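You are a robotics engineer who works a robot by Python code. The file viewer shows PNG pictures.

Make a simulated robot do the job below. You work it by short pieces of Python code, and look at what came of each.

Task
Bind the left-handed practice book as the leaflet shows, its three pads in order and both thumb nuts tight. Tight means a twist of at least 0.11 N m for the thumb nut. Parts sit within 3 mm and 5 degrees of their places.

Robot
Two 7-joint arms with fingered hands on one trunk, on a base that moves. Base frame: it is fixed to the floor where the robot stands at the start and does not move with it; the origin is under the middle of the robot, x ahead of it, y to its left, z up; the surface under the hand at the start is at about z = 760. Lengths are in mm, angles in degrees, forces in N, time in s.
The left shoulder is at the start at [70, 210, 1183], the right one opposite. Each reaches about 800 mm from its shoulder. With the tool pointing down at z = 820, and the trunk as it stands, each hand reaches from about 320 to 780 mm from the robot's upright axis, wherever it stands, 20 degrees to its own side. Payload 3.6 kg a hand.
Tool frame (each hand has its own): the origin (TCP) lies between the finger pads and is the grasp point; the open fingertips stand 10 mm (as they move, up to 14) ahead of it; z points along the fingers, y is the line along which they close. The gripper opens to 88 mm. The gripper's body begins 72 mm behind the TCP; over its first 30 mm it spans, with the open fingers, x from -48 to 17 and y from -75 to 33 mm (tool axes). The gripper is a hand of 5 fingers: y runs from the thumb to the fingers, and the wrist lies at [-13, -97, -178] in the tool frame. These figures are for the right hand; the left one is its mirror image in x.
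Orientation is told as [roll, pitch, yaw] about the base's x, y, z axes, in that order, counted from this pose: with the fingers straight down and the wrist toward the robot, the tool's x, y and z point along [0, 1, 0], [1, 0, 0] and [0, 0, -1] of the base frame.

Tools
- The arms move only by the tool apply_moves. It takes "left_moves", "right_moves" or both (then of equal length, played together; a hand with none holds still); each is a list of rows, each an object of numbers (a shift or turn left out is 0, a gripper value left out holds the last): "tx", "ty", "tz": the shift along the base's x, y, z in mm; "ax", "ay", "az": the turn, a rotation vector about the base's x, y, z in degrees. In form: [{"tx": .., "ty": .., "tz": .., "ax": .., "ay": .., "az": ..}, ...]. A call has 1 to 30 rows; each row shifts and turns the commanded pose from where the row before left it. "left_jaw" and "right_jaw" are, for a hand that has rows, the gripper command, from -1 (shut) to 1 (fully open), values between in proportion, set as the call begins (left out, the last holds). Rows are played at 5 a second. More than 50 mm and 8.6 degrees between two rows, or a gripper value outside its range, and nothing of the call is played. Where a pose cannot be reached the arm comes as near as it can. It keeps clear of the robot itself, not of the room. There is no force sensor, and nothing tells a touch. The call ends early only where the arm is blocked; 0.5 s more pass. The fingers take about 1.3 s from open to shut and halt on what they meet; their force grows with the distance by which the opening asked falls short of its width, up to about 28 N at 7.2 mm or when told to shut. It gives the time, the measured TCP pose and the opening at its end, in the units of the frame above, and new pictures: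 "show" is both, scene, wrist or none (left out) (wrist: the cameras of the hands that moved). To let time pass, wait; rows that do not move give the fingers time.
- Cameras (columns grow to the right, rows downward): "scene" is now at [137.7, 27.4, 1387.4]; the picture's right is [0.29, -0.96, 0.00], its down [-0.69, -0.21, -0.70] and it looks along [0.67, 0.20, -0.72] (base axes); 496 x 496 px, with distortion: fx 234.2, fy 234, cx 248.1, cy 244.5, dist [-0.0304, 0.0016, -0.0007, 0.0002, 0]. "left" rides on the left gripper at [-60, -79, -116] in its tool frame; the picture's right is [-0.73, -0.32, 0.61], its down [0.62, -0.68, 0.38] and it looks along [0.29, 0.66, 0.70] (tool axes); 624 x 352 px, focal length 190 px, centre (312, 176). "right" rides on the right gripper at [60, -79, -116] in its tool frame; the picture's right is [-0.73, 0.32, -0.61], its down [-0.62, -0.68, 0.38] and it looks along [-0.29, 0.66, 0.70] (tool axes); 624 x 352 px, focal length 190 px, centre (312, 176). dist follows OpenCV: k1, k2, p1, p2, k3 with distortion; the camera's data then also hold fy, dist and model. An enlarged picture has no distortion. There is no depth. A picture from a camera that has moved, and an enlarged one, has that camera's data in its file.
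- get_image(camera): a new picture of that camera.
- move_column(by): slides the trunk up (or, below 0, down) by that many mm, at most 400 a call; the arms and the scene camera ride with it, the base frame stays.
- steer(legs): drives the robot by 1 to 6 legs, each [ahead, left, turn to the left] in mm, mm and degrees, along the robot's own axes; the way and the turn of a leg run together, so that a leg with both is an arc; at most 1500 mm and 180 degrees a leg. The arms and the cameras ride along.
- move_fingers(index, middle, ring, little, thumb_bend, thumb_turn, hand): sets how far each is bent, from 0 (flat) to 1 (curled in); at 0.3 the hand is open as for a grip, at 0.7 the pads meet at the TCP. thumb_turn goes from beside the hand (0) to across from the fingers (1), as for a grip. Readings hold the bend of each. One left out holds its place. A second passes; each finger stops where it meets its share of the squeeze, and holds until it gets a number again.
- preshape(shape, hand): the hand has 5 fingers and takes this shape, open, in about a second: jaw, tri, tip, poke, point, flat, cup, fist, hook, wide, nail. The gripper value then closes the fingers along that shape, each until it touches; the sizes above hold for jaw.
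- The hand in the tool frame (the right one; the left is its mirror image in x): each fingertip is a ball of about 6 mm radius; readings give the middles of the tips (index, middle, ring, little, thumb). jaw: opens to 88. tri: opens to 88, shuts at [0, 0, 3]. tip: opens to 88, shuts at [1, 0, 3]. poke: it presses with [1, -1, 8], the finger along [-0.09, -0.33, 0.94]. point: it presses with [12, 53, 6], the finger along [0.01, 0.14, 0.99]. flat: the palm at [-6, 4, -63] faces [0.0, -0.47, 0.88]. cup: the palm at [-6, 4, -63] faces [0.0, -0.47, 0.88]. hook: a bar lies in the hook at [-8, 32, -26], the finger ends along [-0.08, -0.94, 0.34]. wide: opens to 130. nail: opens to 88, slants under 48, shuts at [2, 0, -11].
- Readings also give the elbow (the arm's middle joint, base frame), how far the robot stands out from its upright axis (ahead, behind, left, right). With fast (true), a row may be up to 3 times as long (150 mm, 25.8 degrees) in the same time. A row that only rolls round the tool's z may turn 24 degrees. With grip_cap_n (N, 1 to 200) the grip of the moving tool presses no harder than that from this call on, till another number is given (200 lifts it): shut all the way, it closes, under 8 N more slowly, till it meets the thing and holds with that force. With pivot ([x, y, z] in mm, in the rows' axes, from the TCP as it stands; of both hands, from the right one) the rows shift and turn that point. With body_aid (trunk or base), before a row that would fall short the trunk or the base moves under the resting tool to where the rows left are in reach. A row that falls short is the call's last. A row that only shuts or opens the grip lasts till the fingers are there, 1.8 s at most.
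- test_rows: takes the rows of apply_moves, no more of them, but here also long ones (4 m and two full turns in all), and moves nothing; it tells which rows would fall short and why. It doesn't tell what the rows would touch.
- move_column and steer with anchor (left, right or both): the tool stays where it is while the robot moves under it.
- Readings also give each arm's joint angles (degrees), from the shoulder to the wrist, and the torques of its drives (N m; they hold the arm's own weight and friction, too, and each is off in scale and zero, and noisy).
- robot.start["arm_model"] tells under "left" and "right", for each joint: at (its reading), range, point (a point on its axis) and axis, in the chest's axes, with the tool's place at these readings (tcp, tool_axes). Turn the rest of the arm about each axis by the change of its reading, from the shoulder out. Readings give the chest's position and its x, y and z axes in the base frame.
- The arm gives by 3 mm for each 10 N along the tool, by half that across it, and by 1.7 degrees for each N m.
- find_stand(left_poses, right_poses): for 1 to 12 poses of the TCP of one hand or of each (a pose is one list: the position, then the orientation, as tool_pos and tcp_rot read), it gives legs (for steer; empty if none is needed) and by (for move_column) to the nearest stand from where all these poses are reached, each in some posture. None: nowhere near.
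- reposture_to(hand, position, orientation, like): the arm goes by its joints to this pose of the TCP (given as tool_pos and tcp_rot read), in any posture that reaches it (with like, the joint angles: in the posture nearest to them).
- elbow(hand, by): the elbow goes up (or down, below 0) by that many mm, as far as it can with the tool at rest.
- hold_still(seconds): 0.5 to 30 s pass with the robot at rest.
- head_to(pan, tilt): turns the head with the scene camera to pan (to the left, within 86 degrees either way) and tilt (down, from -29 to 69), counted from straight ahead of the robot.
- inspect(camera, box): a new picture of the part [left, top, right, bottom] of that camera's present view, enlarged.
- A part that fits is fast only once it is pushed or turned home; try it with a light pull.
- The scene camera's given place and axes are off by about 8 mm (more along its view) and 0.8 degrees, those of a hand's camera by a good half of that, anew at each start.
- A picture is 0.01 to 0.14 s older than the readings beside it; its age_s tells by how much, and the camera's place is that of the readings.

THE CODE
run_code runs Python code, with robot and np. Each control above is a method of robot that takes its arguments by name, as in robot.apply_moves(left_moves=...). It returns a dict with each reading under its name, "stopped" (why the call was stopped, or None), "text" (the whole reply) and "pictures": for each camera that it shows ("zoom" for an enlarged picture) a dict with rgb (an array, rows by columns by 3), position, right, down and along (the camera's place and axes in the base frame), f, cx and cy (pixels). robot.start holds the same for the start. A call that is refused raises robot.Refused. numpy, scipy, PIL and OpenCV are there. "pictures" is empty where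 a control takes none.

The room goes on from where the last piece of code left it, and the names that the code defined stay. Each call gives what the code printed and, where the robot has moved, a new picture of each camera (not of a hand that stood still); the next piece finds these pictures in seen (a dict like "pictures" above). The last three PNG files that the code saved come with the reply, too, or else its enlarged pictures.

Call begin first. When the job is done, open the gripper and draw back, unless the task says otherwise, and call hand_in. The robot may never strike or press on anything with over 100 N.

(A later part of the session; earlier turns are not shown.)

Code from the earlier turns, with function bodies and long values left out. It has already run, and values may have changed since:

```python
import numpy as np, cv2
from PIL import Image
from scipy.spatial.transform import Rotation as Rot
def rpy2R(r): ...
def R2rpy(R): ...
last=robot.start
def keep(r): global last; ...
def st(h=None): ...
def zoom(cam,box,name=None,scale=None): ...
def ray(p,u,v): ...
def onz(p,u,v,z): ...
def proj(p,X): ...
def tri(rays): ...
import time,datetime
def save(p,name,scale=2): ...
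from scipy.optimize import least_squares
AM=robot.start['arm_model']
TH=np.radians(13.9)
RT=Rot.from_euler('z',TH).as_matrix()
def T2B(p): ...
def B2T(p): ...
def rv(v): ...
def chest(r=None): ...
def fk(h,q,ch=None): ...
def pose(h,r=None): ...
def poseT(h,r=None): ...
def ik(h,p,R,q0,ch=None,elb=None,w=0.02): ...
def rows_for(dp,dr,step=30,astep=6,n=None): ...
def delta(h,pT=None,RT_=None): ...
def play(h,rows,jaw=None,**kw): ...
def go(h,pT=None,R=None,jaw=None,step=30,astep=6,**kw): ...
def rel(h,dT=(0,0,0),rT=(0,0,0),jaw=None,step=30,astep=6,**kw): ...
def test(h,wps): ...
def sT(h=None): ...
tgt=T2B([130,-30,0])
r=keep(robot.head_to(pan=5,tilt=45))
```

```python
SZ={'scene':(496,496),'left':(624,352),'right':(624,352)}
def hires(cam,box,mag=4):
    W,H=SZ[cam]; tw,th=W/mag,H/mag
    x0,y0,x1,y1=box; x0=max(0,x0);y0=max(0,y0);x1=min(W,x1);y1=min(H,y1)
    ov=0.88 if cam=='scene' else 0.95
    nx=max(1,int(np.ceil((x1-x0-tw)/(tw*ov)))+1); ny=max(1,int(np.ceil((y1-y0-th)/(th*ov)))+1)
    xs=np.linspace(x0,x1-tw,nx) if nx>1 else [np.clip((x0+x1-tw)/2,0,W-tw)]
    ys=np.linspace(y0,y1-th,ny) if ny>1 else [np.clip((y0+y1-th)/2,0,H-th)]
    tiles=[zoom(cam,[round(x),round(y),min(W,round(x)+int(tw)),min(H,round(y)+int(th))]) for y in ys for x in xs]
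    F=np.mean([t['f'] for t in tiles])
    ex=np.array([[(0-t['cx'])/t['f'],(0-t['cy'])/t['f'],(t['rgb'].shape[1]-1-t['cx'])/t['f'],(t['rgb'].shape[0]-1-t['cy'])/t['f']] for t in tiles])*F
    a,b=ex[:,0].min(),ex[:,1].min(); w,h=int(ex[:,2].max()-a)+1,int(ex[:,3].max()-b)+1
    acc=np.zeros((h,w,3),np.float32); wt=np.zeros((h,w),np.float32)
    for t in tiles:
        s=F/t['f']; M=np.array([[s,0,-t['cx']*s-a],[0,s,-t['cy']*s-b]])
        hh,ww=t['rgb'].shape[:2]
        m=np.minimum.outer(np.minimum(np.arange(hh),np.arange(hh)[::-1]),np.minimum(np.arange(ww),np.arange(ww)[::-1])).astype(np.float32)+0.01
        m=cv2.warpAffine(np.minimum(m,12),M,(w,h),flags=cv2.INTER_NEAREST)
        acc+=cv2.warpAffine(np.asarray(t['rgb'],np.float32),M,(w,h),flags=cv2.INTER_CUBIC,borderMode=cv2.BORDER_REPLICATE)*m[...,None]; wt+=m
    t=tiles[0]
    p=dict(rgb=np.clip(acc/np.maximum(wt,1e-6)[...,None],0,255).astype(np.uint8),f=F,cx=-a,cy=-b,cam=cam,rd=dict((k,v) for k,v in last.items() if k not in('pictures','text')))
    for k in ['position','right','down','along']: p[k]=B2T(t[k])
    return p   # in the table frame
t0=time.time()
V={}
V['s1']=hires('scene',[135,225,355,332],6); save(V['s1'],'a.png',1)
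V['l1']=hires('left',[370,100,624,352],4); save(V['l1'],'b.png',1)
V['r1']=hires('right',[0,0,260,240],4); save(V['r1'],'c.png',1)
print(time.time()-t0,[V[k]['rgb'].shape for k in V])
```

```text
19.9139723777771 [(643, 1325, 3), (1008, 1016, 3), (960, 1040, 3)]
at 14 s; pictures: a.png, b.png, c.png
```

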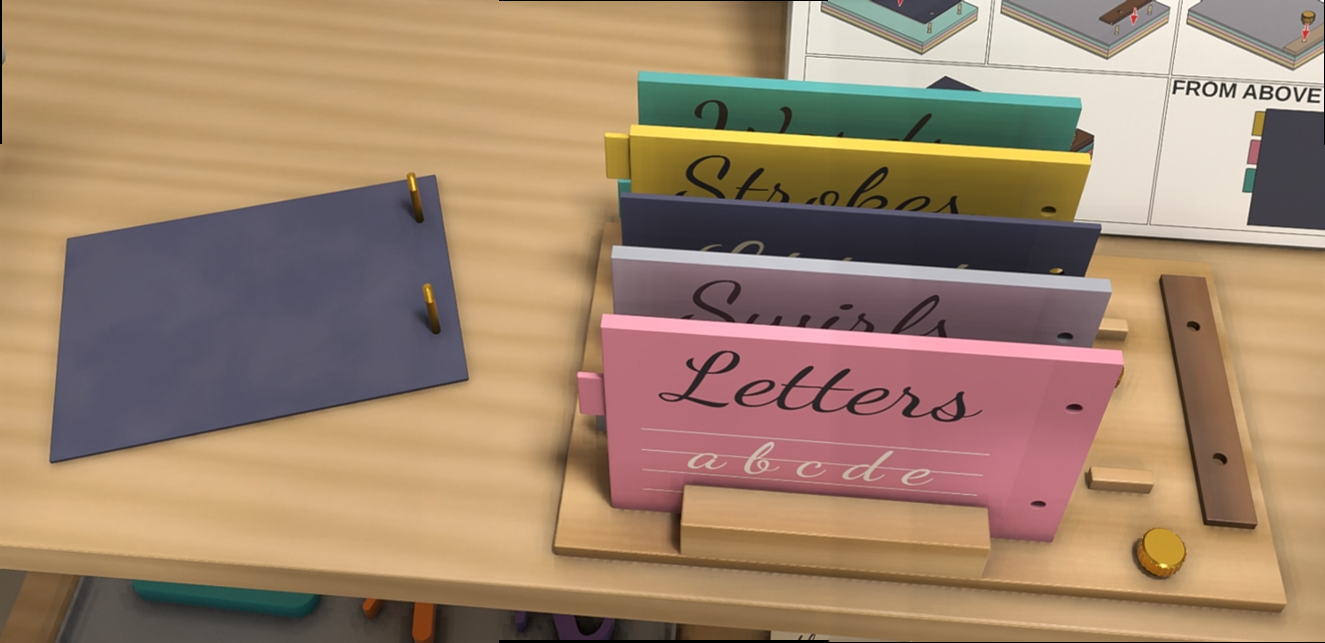

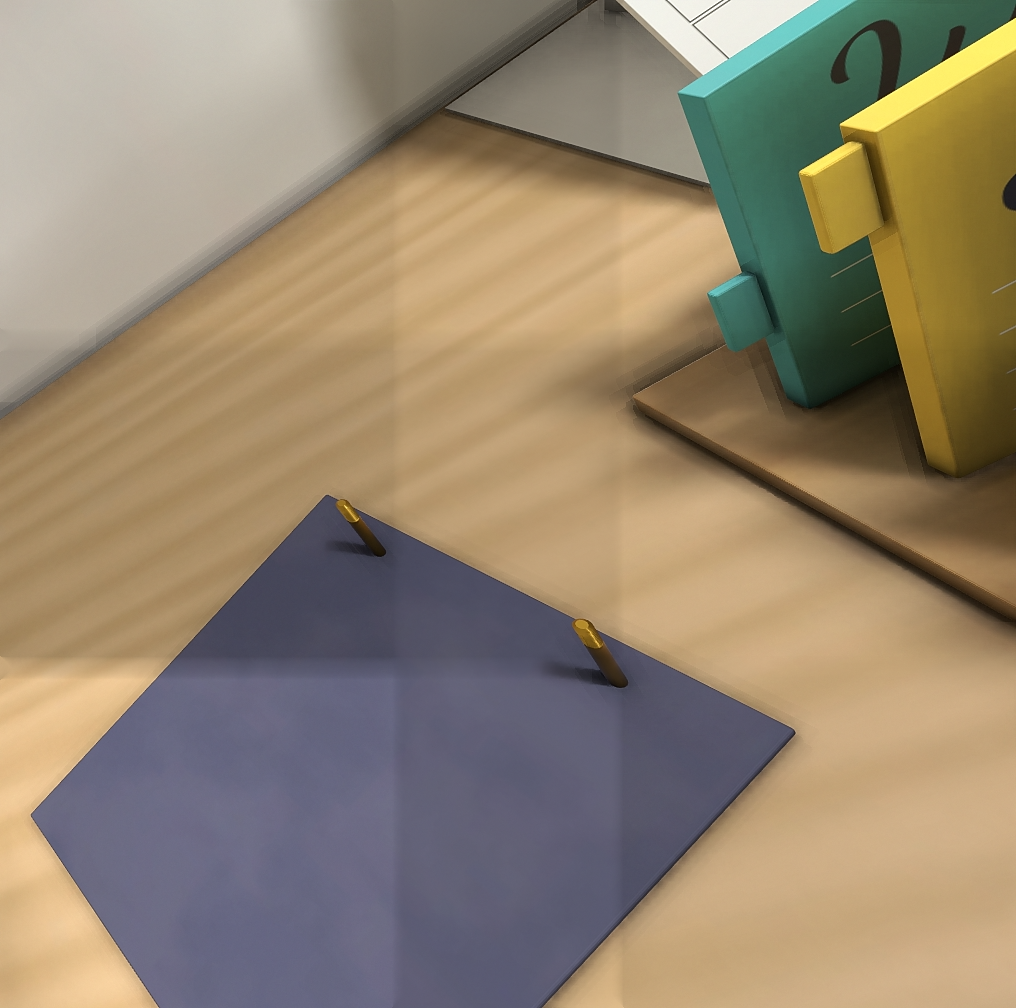

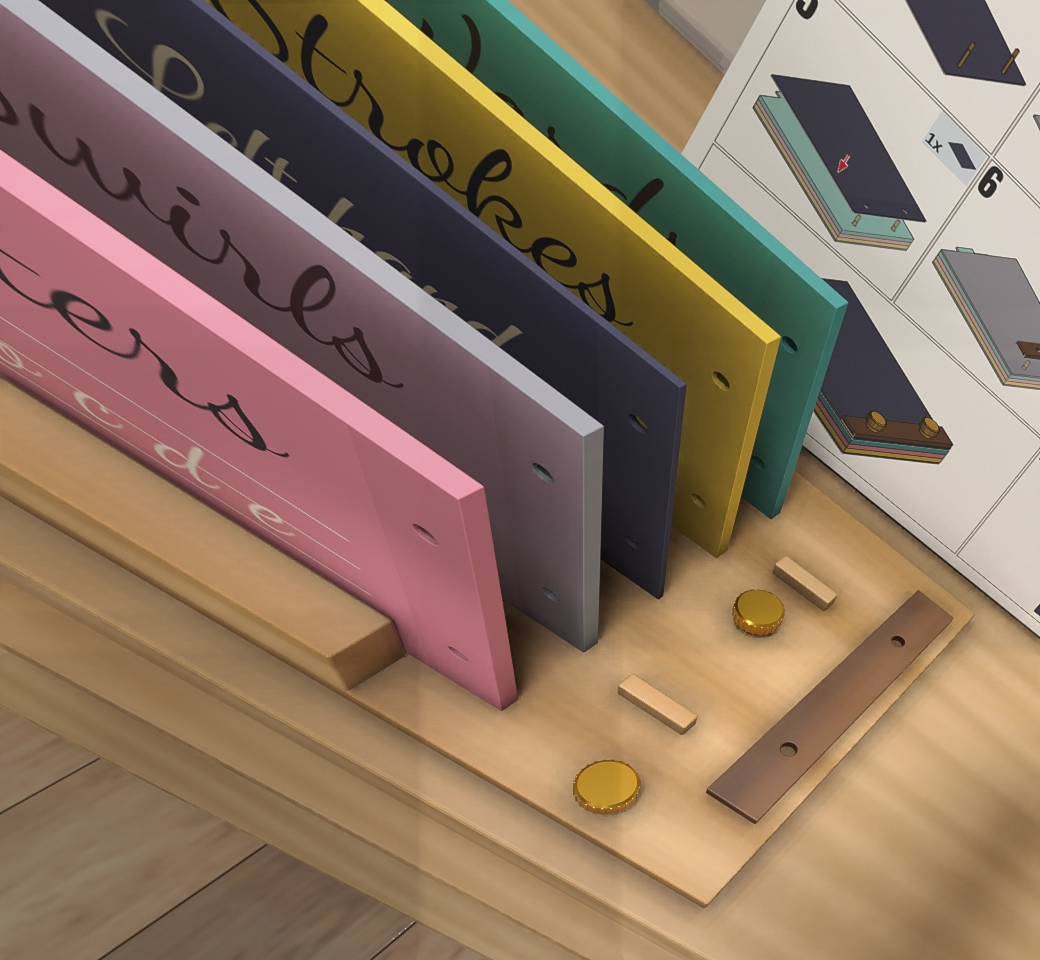

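```python
OBS={'s1':dict(cfl=(67,239),cfr=(436,175),cnr=(468,377),cnl=(50,459),tf=(411,176),tn=(428,287),pFL=(601,324),pBL=(602,314),pFR=(1123,361),pBR=(1121,351),pbFR=(1052,541),pbFL=(611,507),ph1=(1074,407),ph2=(1038,503),lFR=(1111,289),lBR=(1110,280),nFR=(1101,228),yFL=(629,134),yBL=(630,125),yFR=(1092,163),yBR=(1090,154),tFL=(638,80),tBL=(639,71),tFR=(1082,106),tBR=(1080,98),n1=(1162,548),sh1=(1193,325),sh2=(1220,459)),
'r1':dict(pFR=(461,501),pBR=(484,487),pbFR=(501,711),lFR=(584,436),lBR=(603,425),nFR=(679,389),yFR=(766,345),yBR=(781,337),tFR=(835,310),tBR=(849,302),n1=(607,784),n2=(758,608),sh1=(898,641),sh2=(789,748),ph1=(425,533),ph2=(458,654)),
'l1':dict(cfr=(327,495),cnr=(795,731),cfl=(31,816),tf=(343,503),tn=(582,624),yFL=(876,133),yBL=(841,123),tFL=(704,99),tBL=(679,92))}
for n in OBS['s1']:
    rs=[ray(V[k],*OBS[k][n]) for k in OBS if n in OBS[k]]
    if len(rs)>1: X,e=tri(rs); print(n,X,np.round(e,1))
```

```text
cfl [703.87 320.04 846.03] [7.1 7.1]
cfr [783.24 158.26 815.92] [1.6 1.6]
cnr [666.08 117.45 800.21] [1.3 1.3]
tf [750.77 159.79 851.2 ] [0.9 0.9]
tn [689.67 138.02 840.51] [0.9 0.9]
pFR [ 614.03 -175.23  916.97] [2.6 2.6]
pBR [ 620.06 -175.02  916.65] [1.9 1.9]
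pbFR [ 614.14 -174.12  768.82] [2.4 2.4]
ph1 [ 613.54 -161.82  883.77] [2. 2.]
ph2 [ 614.13 -161.43  802.57] [2.4 2.4]
lFR [ 650.69 -174.82  917.09] [2.7 2.7]
lBR [ 656.52 -174.93  917.1 ] [1.9 1.9]
nFR [ 685.3  -174.81  916.27] [2.8 2.8]
yFL [704.18  37.75 937.63] [3.1 3.1]
yBL [709.67  37.77 938.34] [2.7 2.7]
yFR [ 723.66 -175.07  916.77] [3.3 3.3]
yBR [ 730.79 -175.02  916.25] [2.6 2.6]
tFL [738.1   37.27 937.81] [4. 4.]
tBL [743.61  37.3  938.55] [3.9 3.9]
tFR [ 761.41 -174.67  915.96] [3.7 3.7]
tBR [ 768.92 -174.62  915.5 ] [2.7 2.7]
n1 [ 608.02 -222.26  781.66] [2.2 2.2]
sh1 [ 745.1  -261.22  773.83] [3.3 3.3]
sh2 [ 662.8  -260.41  775.26] [2.2 2.2]
at 14 s; pictures: none, as the robot has not moved
```

```python
def boxfor(cam,pts,m=8):
    p=robot.get_image(camera=cam)['pictures'][cam]
    uv=np.array([proj(p,T2B(x)) for x in pts if (T2B(x)-p['position'])@p['along']>20])
    return [uv[:,0].min()-m,uv[:,1].min()-m,uv[:,0].max()+m,uv[:,1].max()+m]
COV=[(770,375,762),(838,175,762),(695,128,762),(627,330,762),(803,179,805),(724,152,805)]
RACK=[(610,45,920),(775,45,920),(610,-180,920),(775,-180,920),(610,45,765),(610,-180,765)]
def snap(name,cam,pts,mag=3,fn=None,m=12):
    V[name]=hires(cam,boxfor(cam,pts,m),mag)
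    if fn: save(V[name],fn,1)
    return V[name]
go('left',[650,330,960],rpy2R([0,0,0])); sT('left'); snap('l2','left',COV+RACK,3,'a.png')
go('left',[680,330,900],rpy2R([0,-20,-25])); sT('left'); snap('l3','left',COV+RACK,3,'b.png')
go('left',[600,260,960],rpy2R([-20,-10,35])); sT('left'); snap('l4','left',COV+RACK,3,'c.png')
```

```text
left T [647.73 329.96 958.1 ] rpy [ 0.1 -0.2  0.2] w 87.9 j [-36.9, 122.4, 10.1, 110.5, 65.1, -25.9, 62.6] elbT [ 324.75  432.24 1303.  ]
left T [679.72 329.77 901.6 ] rpy [  0.  -19.9 -25. ] w 87.9 j [-64.6, 109.2, 30.3, 97.2, 44.7, 4.8, 47.6] elbT [ 314.78  463.56 1208.6 ]
left T [599.6  262.44 959.6 ] rpy [-20.1 -10.4  34.8] w 87.9 j [-49.8, 108.2, 27.7, 136.7, 23.7, -63.3, 126.9] elbT [ 300.61  465.   1226.3 ]
at 21 s; pictures: scene, left, a.png, b.png, c.png
```

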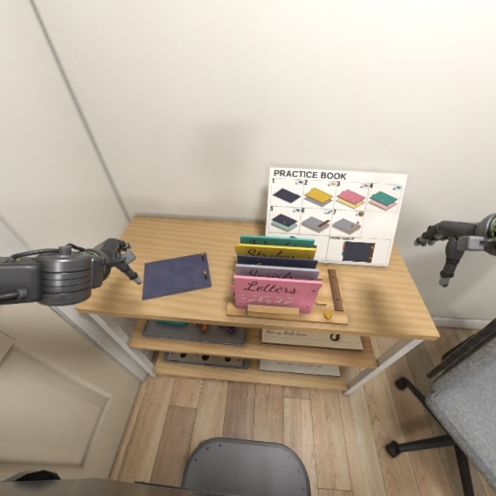

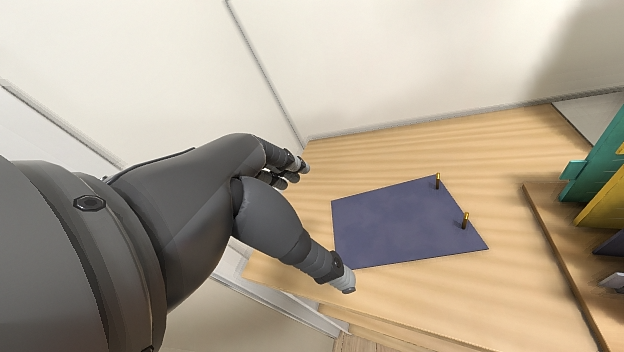

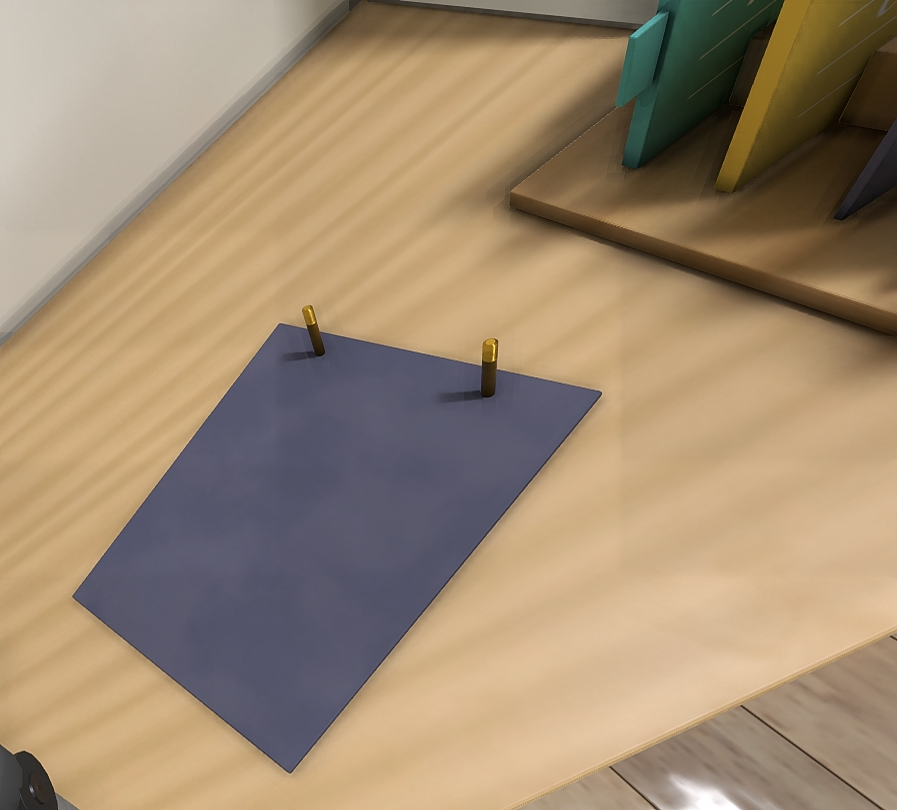

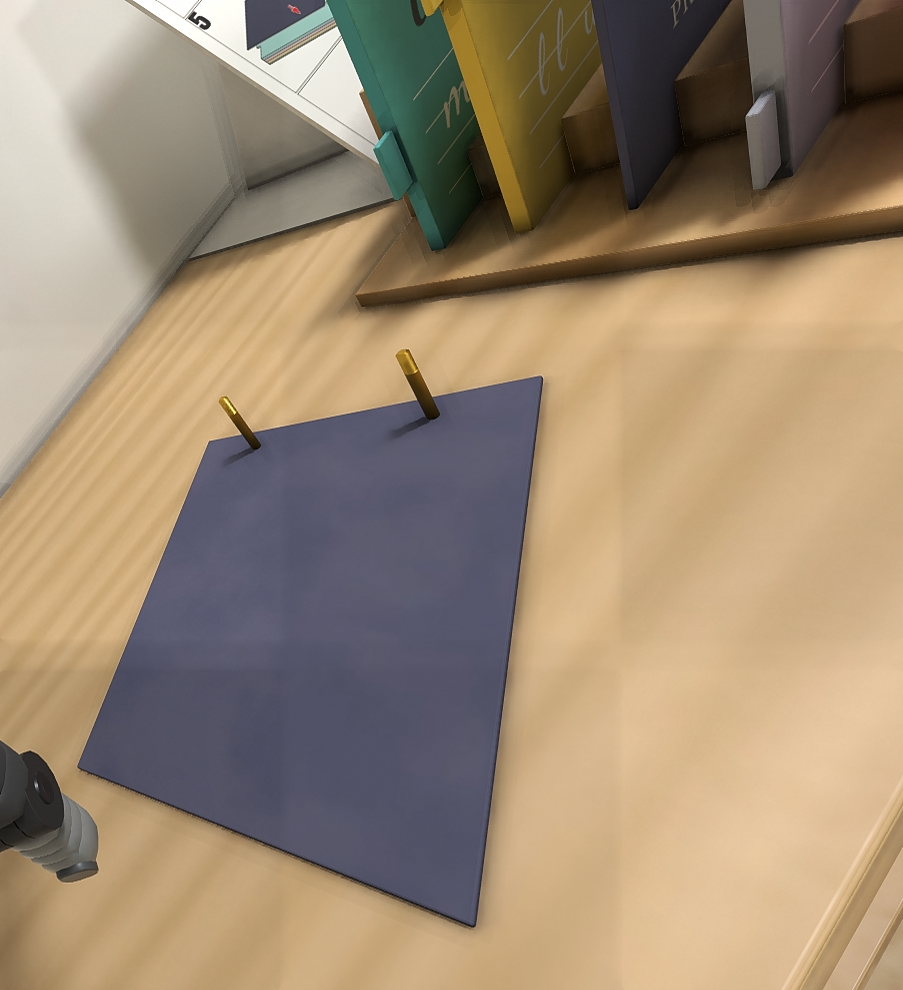

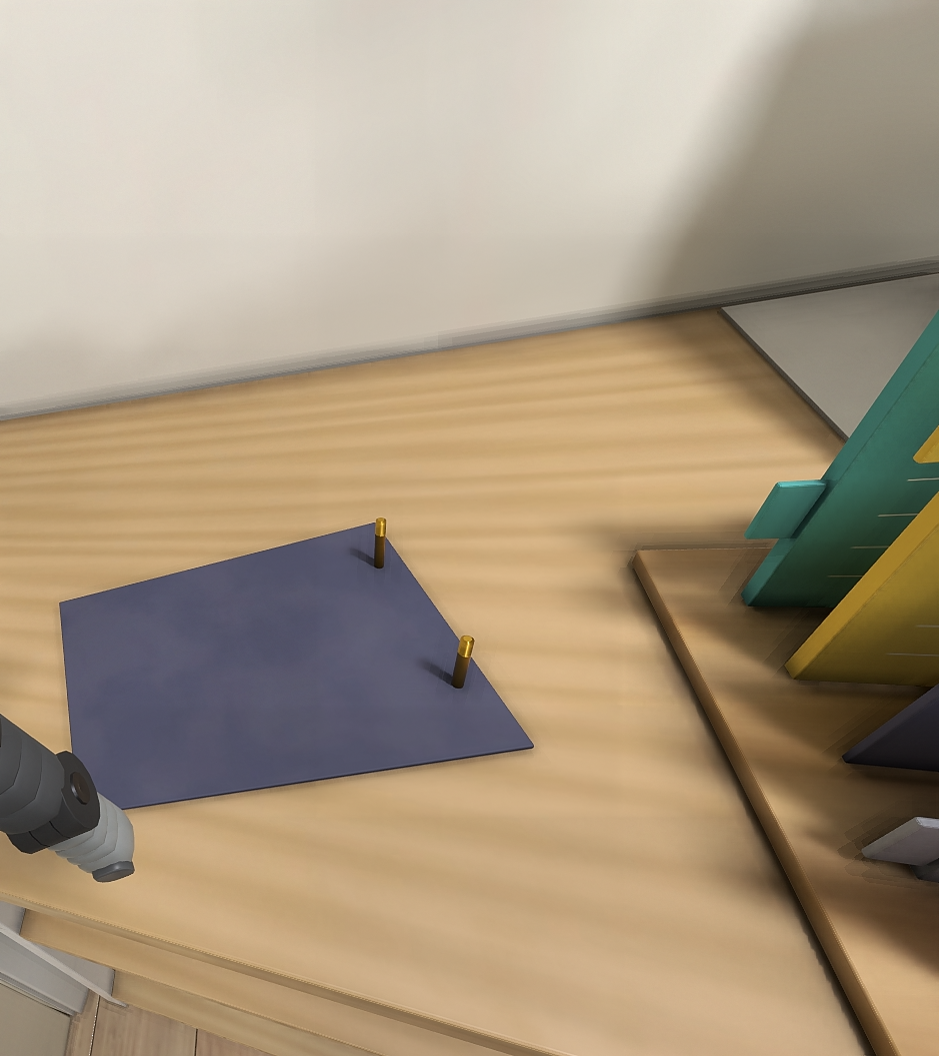

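```python
go('left',[700,330,980],rpy2R([10,-5,-55])); sT('left'); snap('l5','left',COV+RACK,3,'a.png')
go('left',[620,330,900],rpy2R([-25,-45,0])); sT('left'); snap('l6','left',COV+RACK,3,'b.png')
go('left',[560,400,980],rpy2R([0,-25,0])); sT('left')
go('right',[600,-100,1040],rpy2R([0,0,0])); go('right',[620,20,1020],rpy2R([0,0,0])); sT('right'); snap('r2','right',COV+RACK,3,'c.png')
```

```text
left T [699.95 329.91 980.8 ] rpy [  9.6  -4.7 -54.9] w 87.9 j [-45.5, 137.6, 2.5, 84.7, 20.8, 33.4, 71.5] elbT [ 383.14  383.49 1318.4 ]
left T [619.43 328.41 901.4 ] rpy [-24.8 -45.   -0.1] w 87.9 j [-67.5, 105.1, 11.3, 104.2, 93.5, 52.2, 9.1] elbT [ 289.02  473.12 1190.8 ]
left T [559.77 399.53 978.1 ] rpy [  0.1 -24.9  -0.1] w 87.9 j [-16.8, 135.1, -40.7, 127.7, 127.3, 42.0, -6.1] elbT [ 281.63  409.13 1370.  ]
right T [ 621.07   17.41 1018.9 ] rpy [ 0.2 -0.1  0.2] w 87.6 j [116.3, 8.8, -113.8, 105.6, 71.6, -68.6, 102.3] elbT [ 473.65 -265.25 1304.1 ]
at 34 s; pictures: scene, right, left, a.png, b.png, c.png
```

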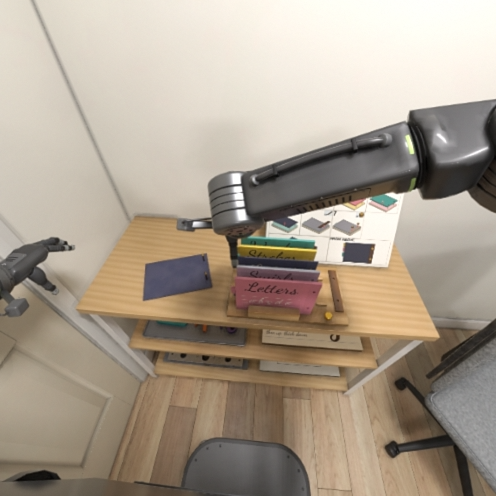

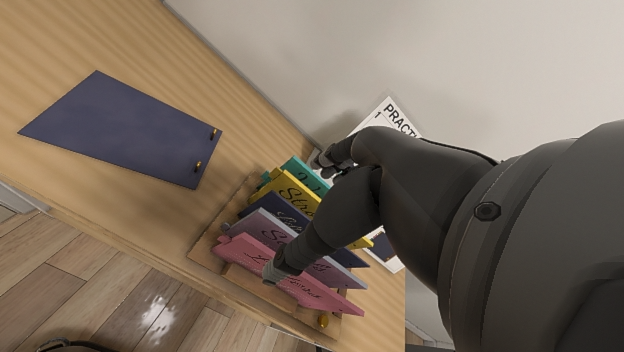

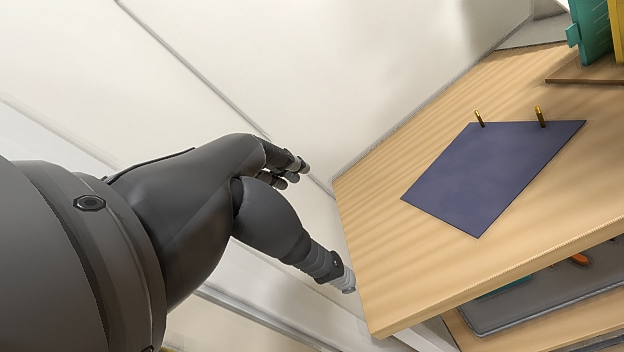

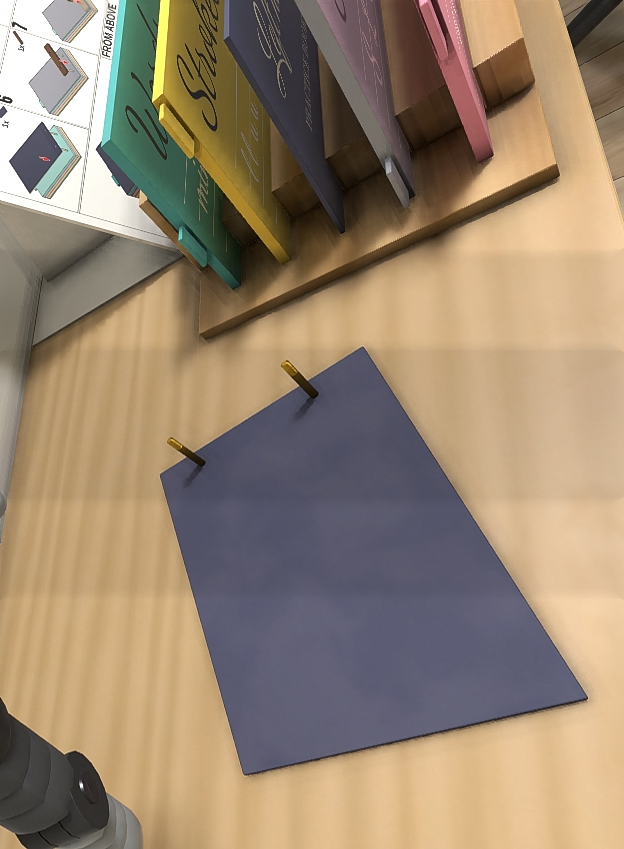

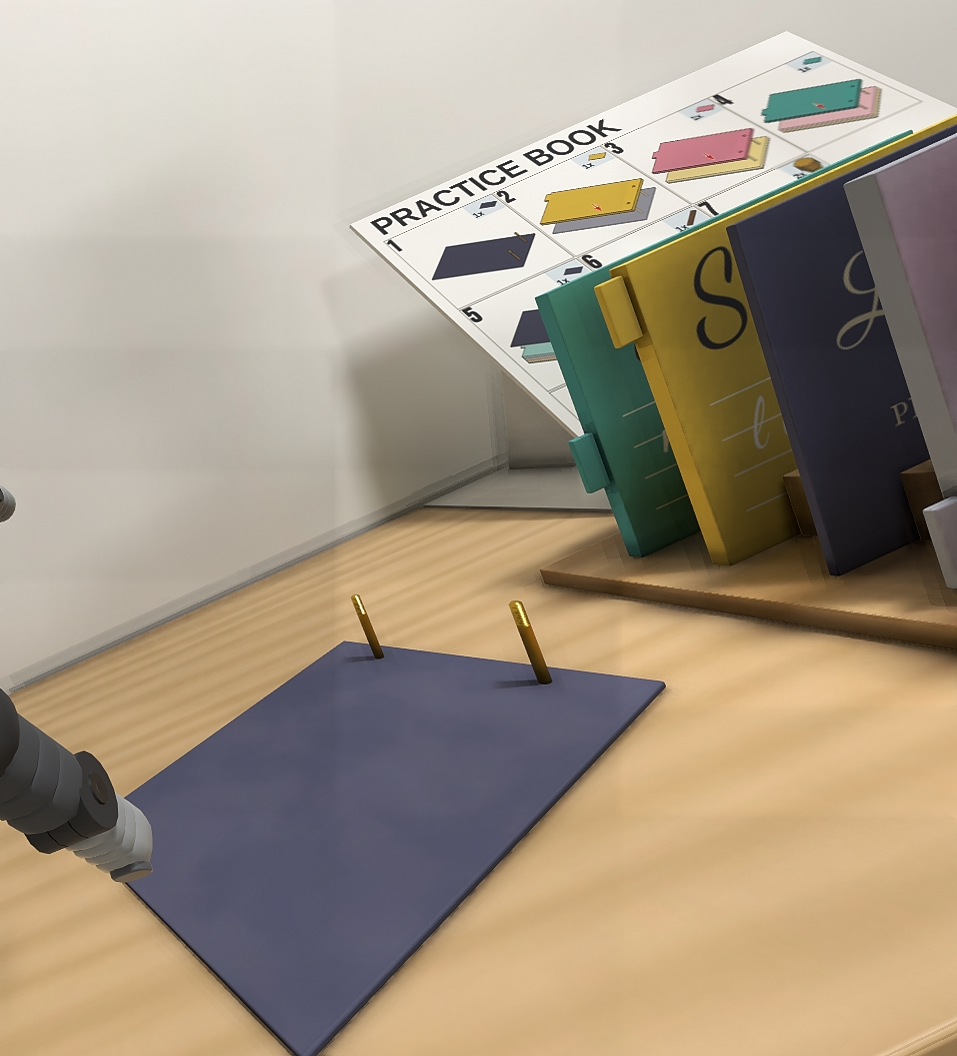

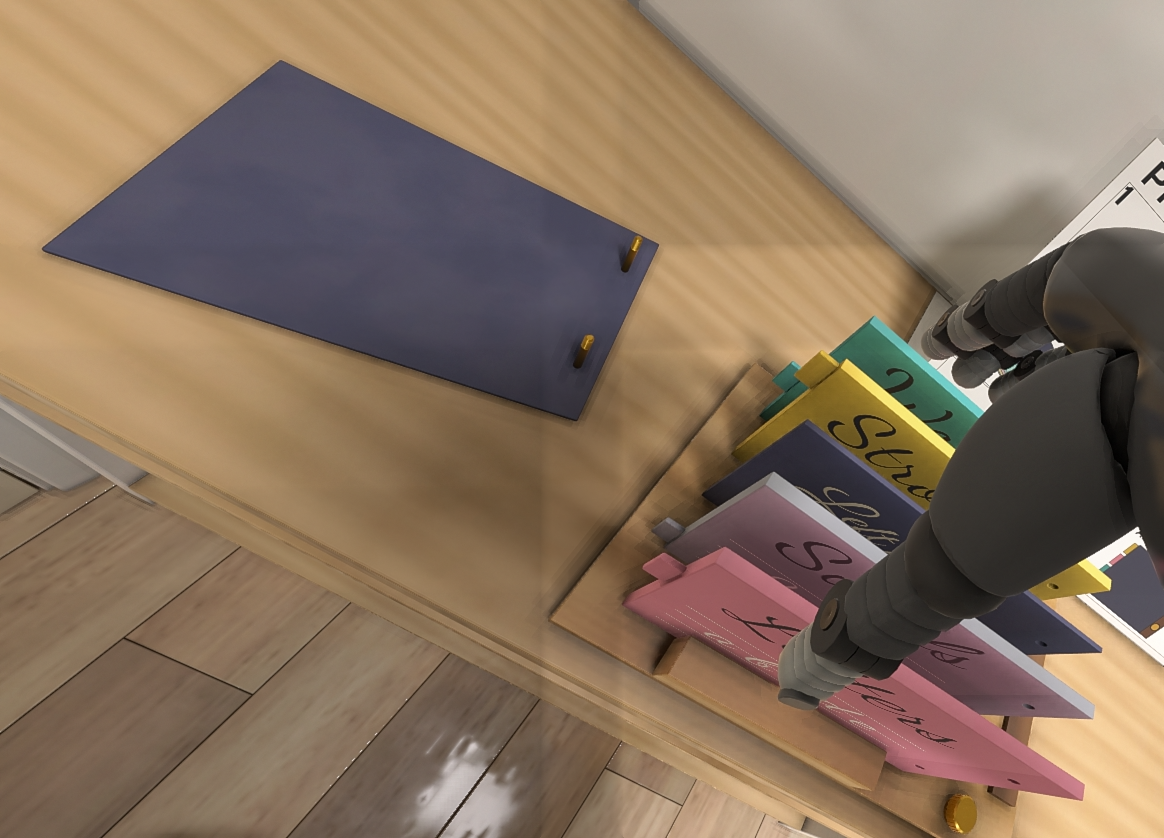

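```python
go('right',[680,120,1000],rpy2R([0,-10,55])); sT('right'); snap('r3','right',COV,3,'a.png')
go('right',[600,130,960],rpy2R([0,-20,20]));go('right',[600,150,890],rpy2R([15,-35,10])); sT('right'); snap('r4','right',COV,3,'b.png')
go('right',[560,100,980],rpy2R([0,-20,-10])); go('right',[560,-100,990],rpy2R([-10,-25,0])); sT('right'); snap('r5','right',COV+RACK,3,'c.png')
```

```text
right T [ 681.16  122.04 1000.3 ] rpy [ -0.1 -10.2  54.7] w 87.6 j [104.7, 4.8, -113.7, 82.2, 81.6, -27.0, 35.3] elbT [ 498.58 -242.37 1247.3 ]
right T [599.32 149.71 889.9 ] rpy [ 14.9 -35.2  10. ] w 87.7 j [70.8, -1.1, -112.0, 97.8, -9.2, -79.2, 118.0] elbT [ 483.25 -213.54 1070.8 ]
right T [ 560.65 -101.45  991.5 ] rpy [ -9.9 -25.    0.1] w 87.7 j [132.6, -2.6, -139.9, 139.4, 46.2, -81.3, 149.6] elbT [ 437.09 -211.91 1371.9 ]
at 44 s; pictures: scene, right, a.png, b.png, c.png
```

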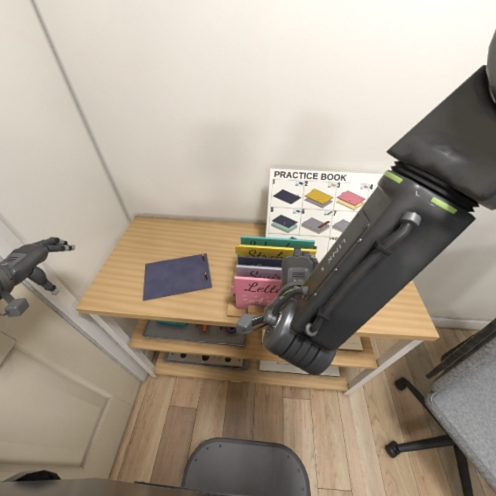

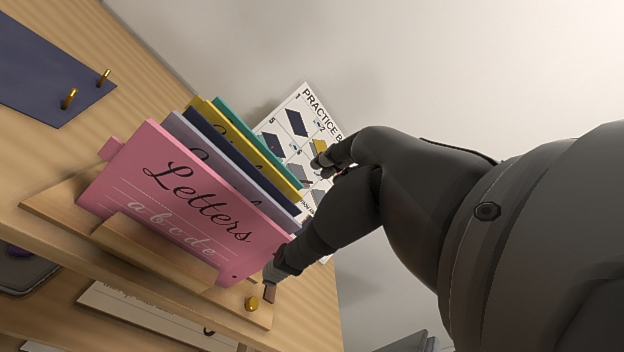

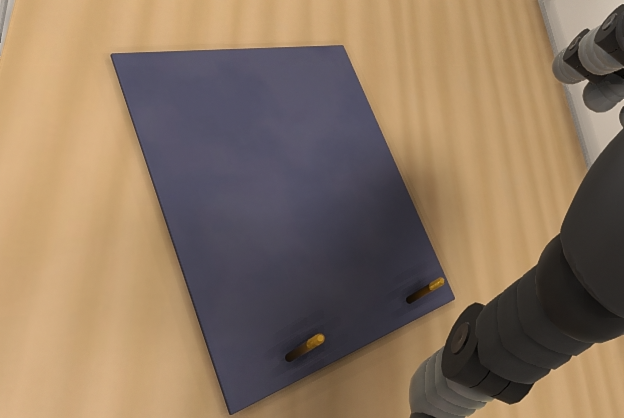

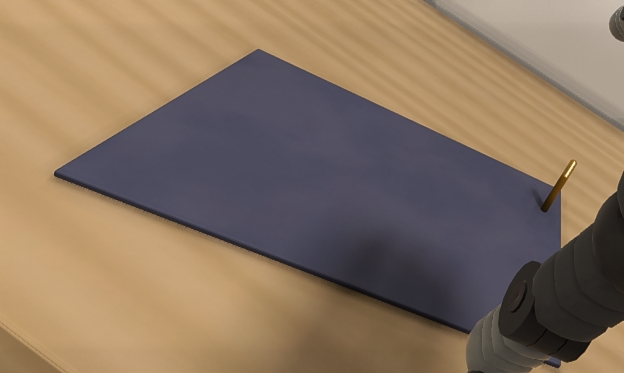

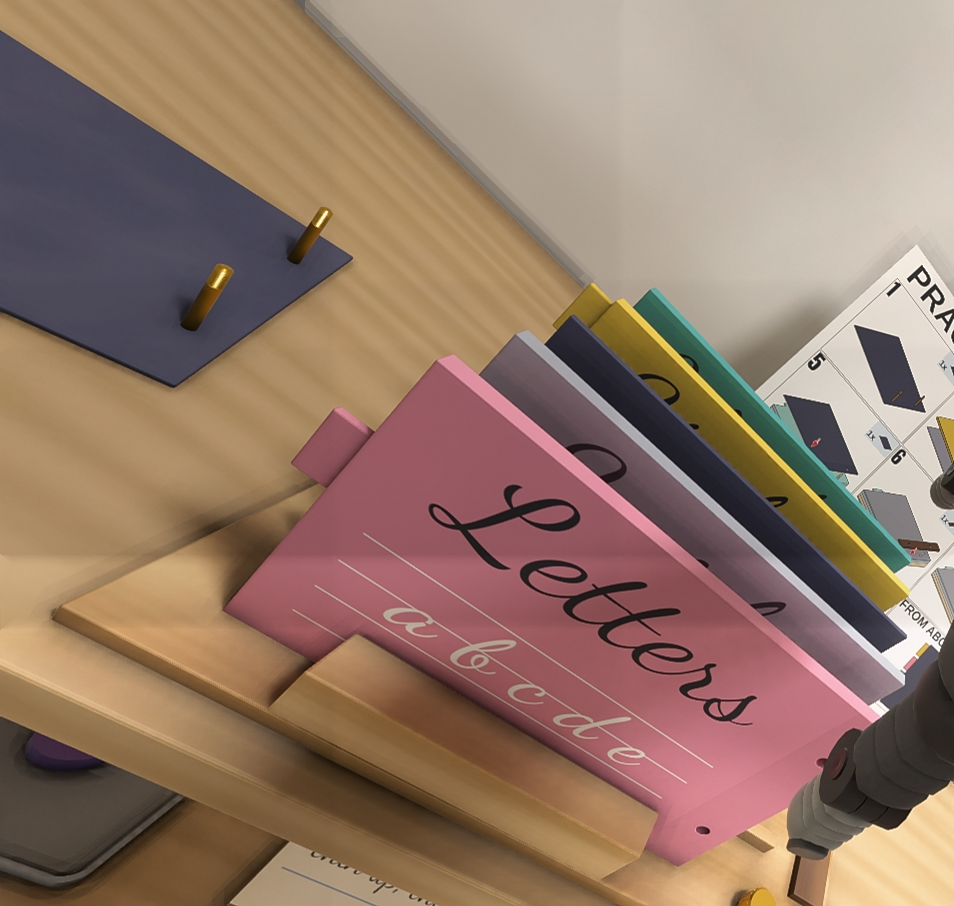

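```python
OBS.update(
l2=dict(cfr=(279,323),cnr=(602,392),cfl=(72,597),cnl=(290,771),tf=(307,307),tn=(490,341),bf=(320,352),bn=(488,393),rk=(510,194)),
l3=dict(cfr=(209,441),cnr=(543,376),cfl=(78,766),cnl=(476,924),tf=(223,399),tn=(403,352),bf=(256,446),bn=(433,415),rk=(357,295)),
l4=dict(cfl=(59,602),cnr=(534,745),tf=(381,520),tn=(467,638),bf=(379,565),bn=(458,684),rk=(636,550)),
l5=dict(cfr=(160,475),cnr=(363,347),cfl=(244,773),cnl=(588,697),tf=(171,441),tn=(286,364),rk=(199,333),tBL=(100,146)),
l6=dict(cfr=(344,641),cnr=(665,682),tf=(356,596),tn=(516,602),bf=(379,656),bn=(545,680),rk=(541,570),tBL=(535,296),tFL=(548,295)),
r2=dict(cfl=(280,60),cfr=(659,244),cnr=(577,419),cnl=(42,248),tf=(638,239),tn=(589,339),pBL=(724,547),pFL=(716,556),pBR=(1084,786),pFR=(1083,799),tBL=(874,316),yBL=(847,359)),
r3=dict(cnl=(111,53),cfl=(343,45),cfr=(454,298),cnr=(231,413),tn=(320,339),tf=(440,281)),
r4=dict(cnl=(54,172),cfl=(258,49),tf=(573,162)),
r5=dict(cfr=(353,258),cnr=(176,385),tf=(326,210),tn=(225,268),pFL=(440,360),pBL=(452,355),pbFL=(223,608),ph2=(703,830),tBL=(654,289),yBL=(623,298)))
CAL={c:np.zeros(6) for c in SZ}
def cal(p,c=None,extra=None):
    c=CAL[p['cam']] if c is None else c
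    if extra is not None: c=c+extra
    R=np.array([p['right'],p['down'],p['along']]).T
    U,_,Vt=np.linalg.svd(R);R=U@Vt
    q=dict(p); q['position']=p['position']+R@c[:3]; R2=R@rv(c[3:])
    q['right'],q['down'],q['along']=R2.T
    return q
def projN(p,X):
    q=np.atleast_2d(X)-p['position']; z=q@p['along']
    return np.stack([p['cx']+p['f']*(q@p['right'])/z,p['cy']+p['f']*(q@p['down'])/z],1)
def BA(OBS,free_view=True):
    names=sorted({n for k in OBS for n in OBS[k] if sum(n in OBS[j] for j in OBS)>1}); views=list(OBS)
    X0=np.array([tri([ray(cal(V[k]),*OBS[k][n]) for k in OBS if n in OBS[k]])[0] for n in names])
    cams=list(SZ)
    def f(x):
        C={c:x[6*i:6*i+6] for i,c in enumerate(cams)}; E=x[18:18+6*len(views)].reshape(-1,6); X=x[18+6*len(views):].reshape(-1,3)
        e=[]
        for i,k in enumerate(views):
            p=cal(V[k],C[V[k]['cam']],E[i]); ns=[n for n in OBS[k] if n in names]
            e+=list((projN(p,X[[names.index(n) for n in ns]])-np.array([OBS[k][n] for n in ns])).ravel()/1.0)
        e+=list((E/np.array([.3,.3,.3,.08,.08,.08])).ravel())
        for c in cams: e+=list(C[c]/np.array([5,5,5,.5,.5,.5])/(1.6 if c=='scene' else 1))
        return np.array(e)
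    s=least_squares(f,np.r_[np.concatenate([CAL[c] for c in cams]),np.zeros(6*len(views)),X0.ravel()],loss='soft_l1',f_scale=1.5)
    x=s.x; print('rms',np.sqrt(np.mean(s.fun**2)))
    cov=np.linalg.inv(s.jac.T@s.jac); sd=np.sqrt(np.diag(cov))
    for i,c in enumerate(cams): print(c,x[6*i:6*i+6],sd[6*i:6*i+6])
    for i,k in enumerate(views): print(k,x[18+6*i:24+6*i])
    return {c:x[6*i:6*i+6] for i,c in enumerate(cams)},dict(zip(names,x[18+6*len(views):].reshape(-1,3)))
CAL,P=BA(OBS)
for n in P: print(n,P[n])
for a,b in [('cfl','cfr'),('cnl','cnr'),('cfl','cnl'),('cfr','cnr'),('tf','tn'),('pFL','pFR'),('ph1','ph2'),('sh1','sh2')]: print(a,b,np.linalg.norm(P[a]-P[b]))
```

```text
rms 0.5744621522349692
scene [ 5.63 -0.73  9.79 -0.71  0.58 -0.11] [1.58 2.4  1.29 0.21 0.14 0.12]
left [-0.79 -1.3   2.79 -0.48 -0.15  0.04] [0.9  0.97 0.8  0.13 0.14 0.11]
right [ 6.1   2.29  0.72 -0.18 -0.09 -0.33] [0.97 1.13 0.81 0.16 0.15 0.09]
s1 [ 0.01 -0.    0.01 -0.01  0.01 -0.  ]
r1 [-0.1   0.11 -0.13 -0.03 -0.06 -0.03]
l1 [ 0.02 -0.12 -0.41  0.05  0.06  0.01]
l2 [-0.03  0.13 -0.   -0.04 -0.01 -0.01]
l3 [ 0.08 -0.    0.02  0.01  0.05  0.02]
l4 [-0.08 -0.14  0.21  0.1  -0.08 -0.  ]
l5 [ 0.04  0.1   0.04 -0.1   0.02 -0.  ]
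l6 [-0.04  0.03  0.06 -0.03 -0.05 -0.01]
r2 [-0.01 -0.12  0.22  0.04  0.07 -0.04]
r3 [-0.07  0.1  -0.14 -0.06 -0.06 -0.01]
r4 [ 0.05  0.04  0.06 -0.02  0.02  0.02]
r5 [ 0.14 -0.13  0.01  0.09  0.02  0.06]
bf [785.86 158.1  763.58]
bn [709.92 133.03 764.01]
cfl [754.42 353.77 764.29]
cfr [821.75 156.7  762.22]
cnl [616.07 307.83 764.42]
cnr [682.1  110.49 763.05]
lBR [ 652.26 -183.04  919.06]
lFR [ 646.36 -182.89  918.64]
n1 [ 603.94 -230.71  783.94]
nFR [ 680.04 -183.07  918.22]
pBL [616.41  26.65 918.1 ]
pBR [ 616.34 -183.06  918.42]
pFL [612.57  26.84 916.88]
pFR [ 610.41 -183.17  918.39]
pbFL [608.2   26.12 775.07]
pbFR [ 609.35 -183.22  772.35]
ph1 [ 609.73 -170.16  885.85]
ph2 [ 609.5  -170.42  805.5 ]
rk [786.97  50.98 769.62]
sh1 [ 737.92 -269.33  777.65]
sh2 [ 658.12 -268.72  777.37]
tBL [760.45  26.33 917.86]
tBR [ 760.53 -183.29  918.61]
tFL [754.75  26.11 916.65]
tFR [ 753.17 -183.32  918.63]
tf [785.31 158.23 802.3 ]
tn [710.1  133.06 802.48]
yBL [724.74  26.43 918.14]
yBR [ 723.98 -183.5   918.83]
yFL [718.39  26.61 917.46]
yFR [ 717.04 -183.52  919.06]
cfl cfr 208.2664409699899
cnl cnr 208.08766967119894
cfl cnl 145.7741665498174
cfr cnr 147.09805304390417
tf tn 79.31118310046935
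pFL pFR 210.02444532398147
ph1 ph2 80.3469220073248
sh1 sh2 79.807655816548
at 44 s; pictures: none, as the robot has not moved
```

```python
def crop(p,X,half,scale,marks=(),fn=None):
    q=cal(p); u,v=projN(q,X)[0]
    M=np.array([[scale,0,(half-u)*scale],[0,scale,(half-v)*scale]])
    im=cv2.warpAffine(p['rgb'],M,(int(2*half*scale),int(2*half*scale)),flags=cv2.INTER_CUBIC)
    for m in marks:
        uv=(projN(q,m)-[u-half,v-half])*scale
        for a in uv: cv2.circle(im,(int(round(a[0])),int(round(a[1]))),1,(0,255,0),-1)
    if fn: Image.fromarray(im).save(fn)
    return im
def circ(c,r,n=(0,0,1),k=24):
    n=np.array(n,float);a=np.cross(n,[0.3,0.5,0.8]);a/=np.linalg.norm(a);b=np.cross(n,a)
    t=np.linspace(0,2*np.pi,k,endpoint=False)
    return np.array(c)+r*(np.outer(np.cos(t),a)+np.outer(np.sin(t),b))
def at(cam,X,mag=6):
    return hires(cam,boxfor(cam,[X],3),mag)
a=at('right',P['tn']-[0,0,18]); b=at('right',P['ph2'])
A=crop(a,P['tn']-[0,0,18],90,4,[circ(P['bn'],2.5),circ(P['tn']-[0,0,12],2.5),circ(P['tn'],2.5)])
B=crop(b,P['ph2'],30,12,[circ(P['ph2'],3.25,(1,0,0))])
Image.fromarray(np.hstack([A,B])).save('a.png')
```

```text
at 44 s; pictures: a.png
```

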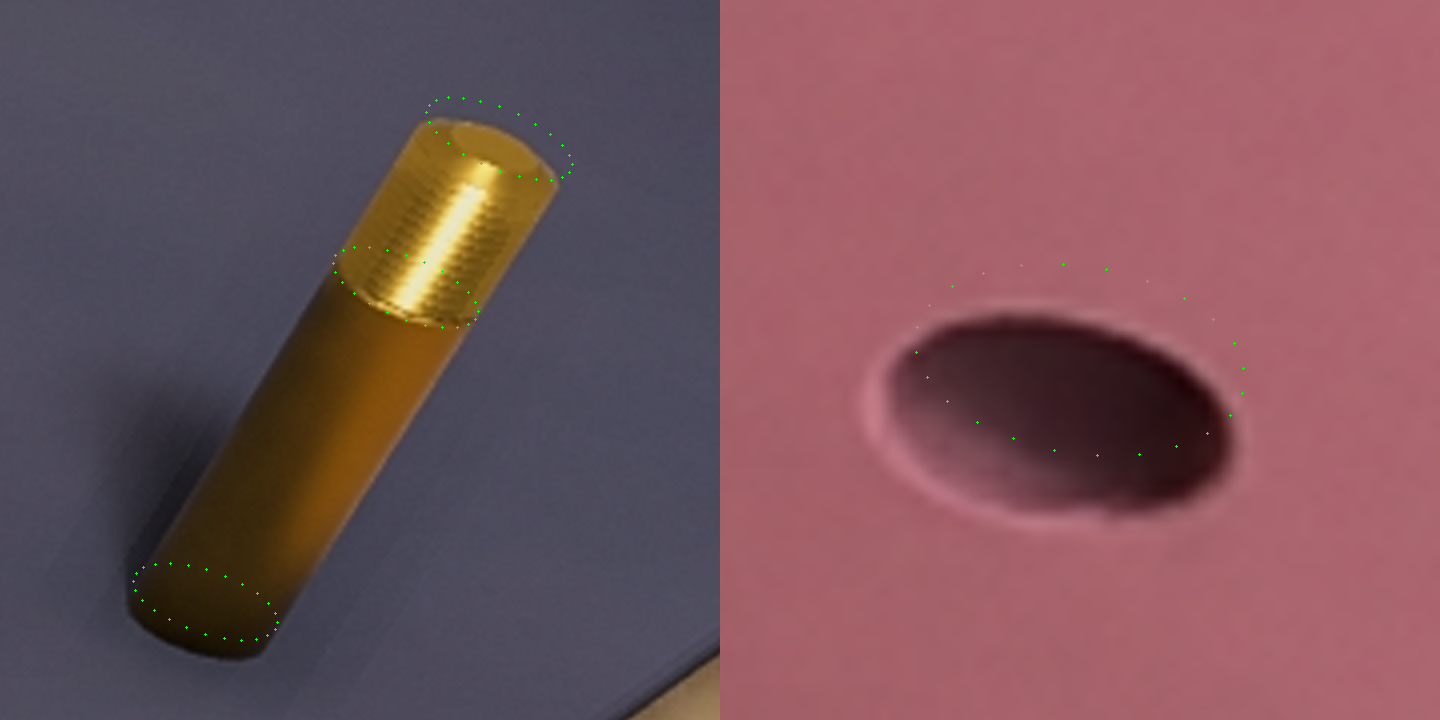

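```python
def axesR(y,z):
    z=np.array(z,float);z/=np.linalg.norm(z);y=np.array(y,float);y-=z*(y@z);y/=np.linalg.norm(y)
    return np.array([np.cross(y,z),y,z]).T
rng=np.random.default_rng(0)
def postures(h,pT,R,dz=0,n=14,show=True,ch=None):
    cp,cR=ch or chest(); ch=(cp+[0,0,dz],cR); lo,hi=np.array(AM[h]['range']).T; out=[]
    for i in range(n):
        q0=np.array([rng.uniform(-10,90),rng.uniform(0,80),rng.uniform(-70,50),rng.uniform(50,120),rng.uniform(-120,120),rng.uniform(-60,60),rng.uniform(-120,120)])
        q,e=ik(h,T2B(pT),RT@R,q0,ch,w=0.003)
        if e<1.5:
            el=B2T(fk(h,q,ch)[2][3]); out.append((min((q-lo).min(),(hi-q).min()),q,el))
    out.sort(key=lambda t:t[2][2])
    if show:
        for m,q,el in out: print('  m %3.0f'%m,np.round(q),np.round(el))
    return out
DOWN=rpy2R([0,0,0])
print('R pick'); postures('right',[721,-78,898],DOWN,dz=60)
print('R lifted'); postures('right',[721,-78,1065],DOWN,dz=60)
bB=np.array([0.949,0.316,0])
print('L place'); postures('left',[696,235,800],axesR([0,0,-1],bB),dz=60)
```

```text
R pick
  m   5 [ 26. -16. -10.  84. -18. -76.  11.] [ 351. -153.  990.]
  m   4 [ 25. -19.  -6.  84. -21. -75.   8.] [ 347. -138.  993.]
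  m   1 [ 25. -22.  -3.  84. -23. -74.   5.] [ 344. -126.  997.]
  m   1 [ 25. -22.  -3.  84. -23. -74.   5.] [ 344. -126.  997.]
  m   1 [ 25. -22.  -3.  84. -23. -74.   5.] [ 344. -126.  997.]
  m   2 [ 40.  11. -46.  84.  10. -79.  44.] [ 408. -281. 1021.]
  m   3 [ 41.  12. -47.  84.  11. -78.  45.] [ 411. -284. 1023.]
  m   1 [  46.   16.  -56.   84. -163.   77. -128.] [ 426. -304. 1044.]
  m   7 [ 53.  20. -67.  84.  24. -74.  60.] [ 443. -320. 1073.]
  m   8 [ 56.  20. -71.  84.  26. -73.  62.] [ 448. -324. 1083.]
  m  12 [  63.   22.  -82.   84. -149.   69. -111.] [ 461. -331. 1111.]
  m  15 [ 68.  22. -89.  84.  35. -66.  74.] [ 471. -333. 1133.]
  m  18 [  74.   22.  -98.   84. -141.   63. -101.] [ 480. -332. 1157.]
R lifted
  m   1 [  86.   25.  -84.   93. -128.   80. -111.] [ 486. -348. 1224.]
  m   1 [ 86.  25. -84.  93.  52. -80.  69.] [ 486. -348. 1224.]
  m   1 [ 86.  25. -84.  93.  52. -80.  69.] [ 486. -348. 1224.]
  m   1 [ 86.  25. -84.  93.  52. -80.  69.] [ 486. -348. 1224.]
  m   1 [ 86.  25. -84.  93.  52. -80.  69.] [ 486. -348. 1224.]
  m   1 [ 86.  25. -84.  93.  52. -80.  69.] [ 486. -348. 1224.]
  m   1 [ 86.  25. -84.  93.  52. -80.  69.] [ 486. -348. 1224.]
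  m   1 [ 86.  25. -84.  93.  52. -80.  69.] [ 486. -348. 1224.]
L place
  m   8 [  6.  16. -21.  85. 156.  47.  56.] [256. 253. 948.]
  m  32 [   8.   20.  -27.   85.  -23.  -49. -118.] [265. 273. 956.]
  m   1 [  7. -22.  25.  85. 161.  30.  -5.] [260.  75. 958.]
  m   1 [  7. -22.  25.  85. 161.  30.  -5.] [260.  75. 958.]
  m  29 [  13.   27.  -38.   85.  -21.  -52. -108.] [283. 302. 972.]
  m   3 [ 16.  31. -46.  85. 161.  54.  78.] [296. 317. 984.]
  m  22 [ 35.  39. -76.  85. -12. -59. -81.] [ 351.  350. 1036.]
  m  21 [ 40.  40. -84.  85. -10. -60. -76.] [ 365.  353. 1050.]
at 44 s; pictures: none, as the robot has not moved
```

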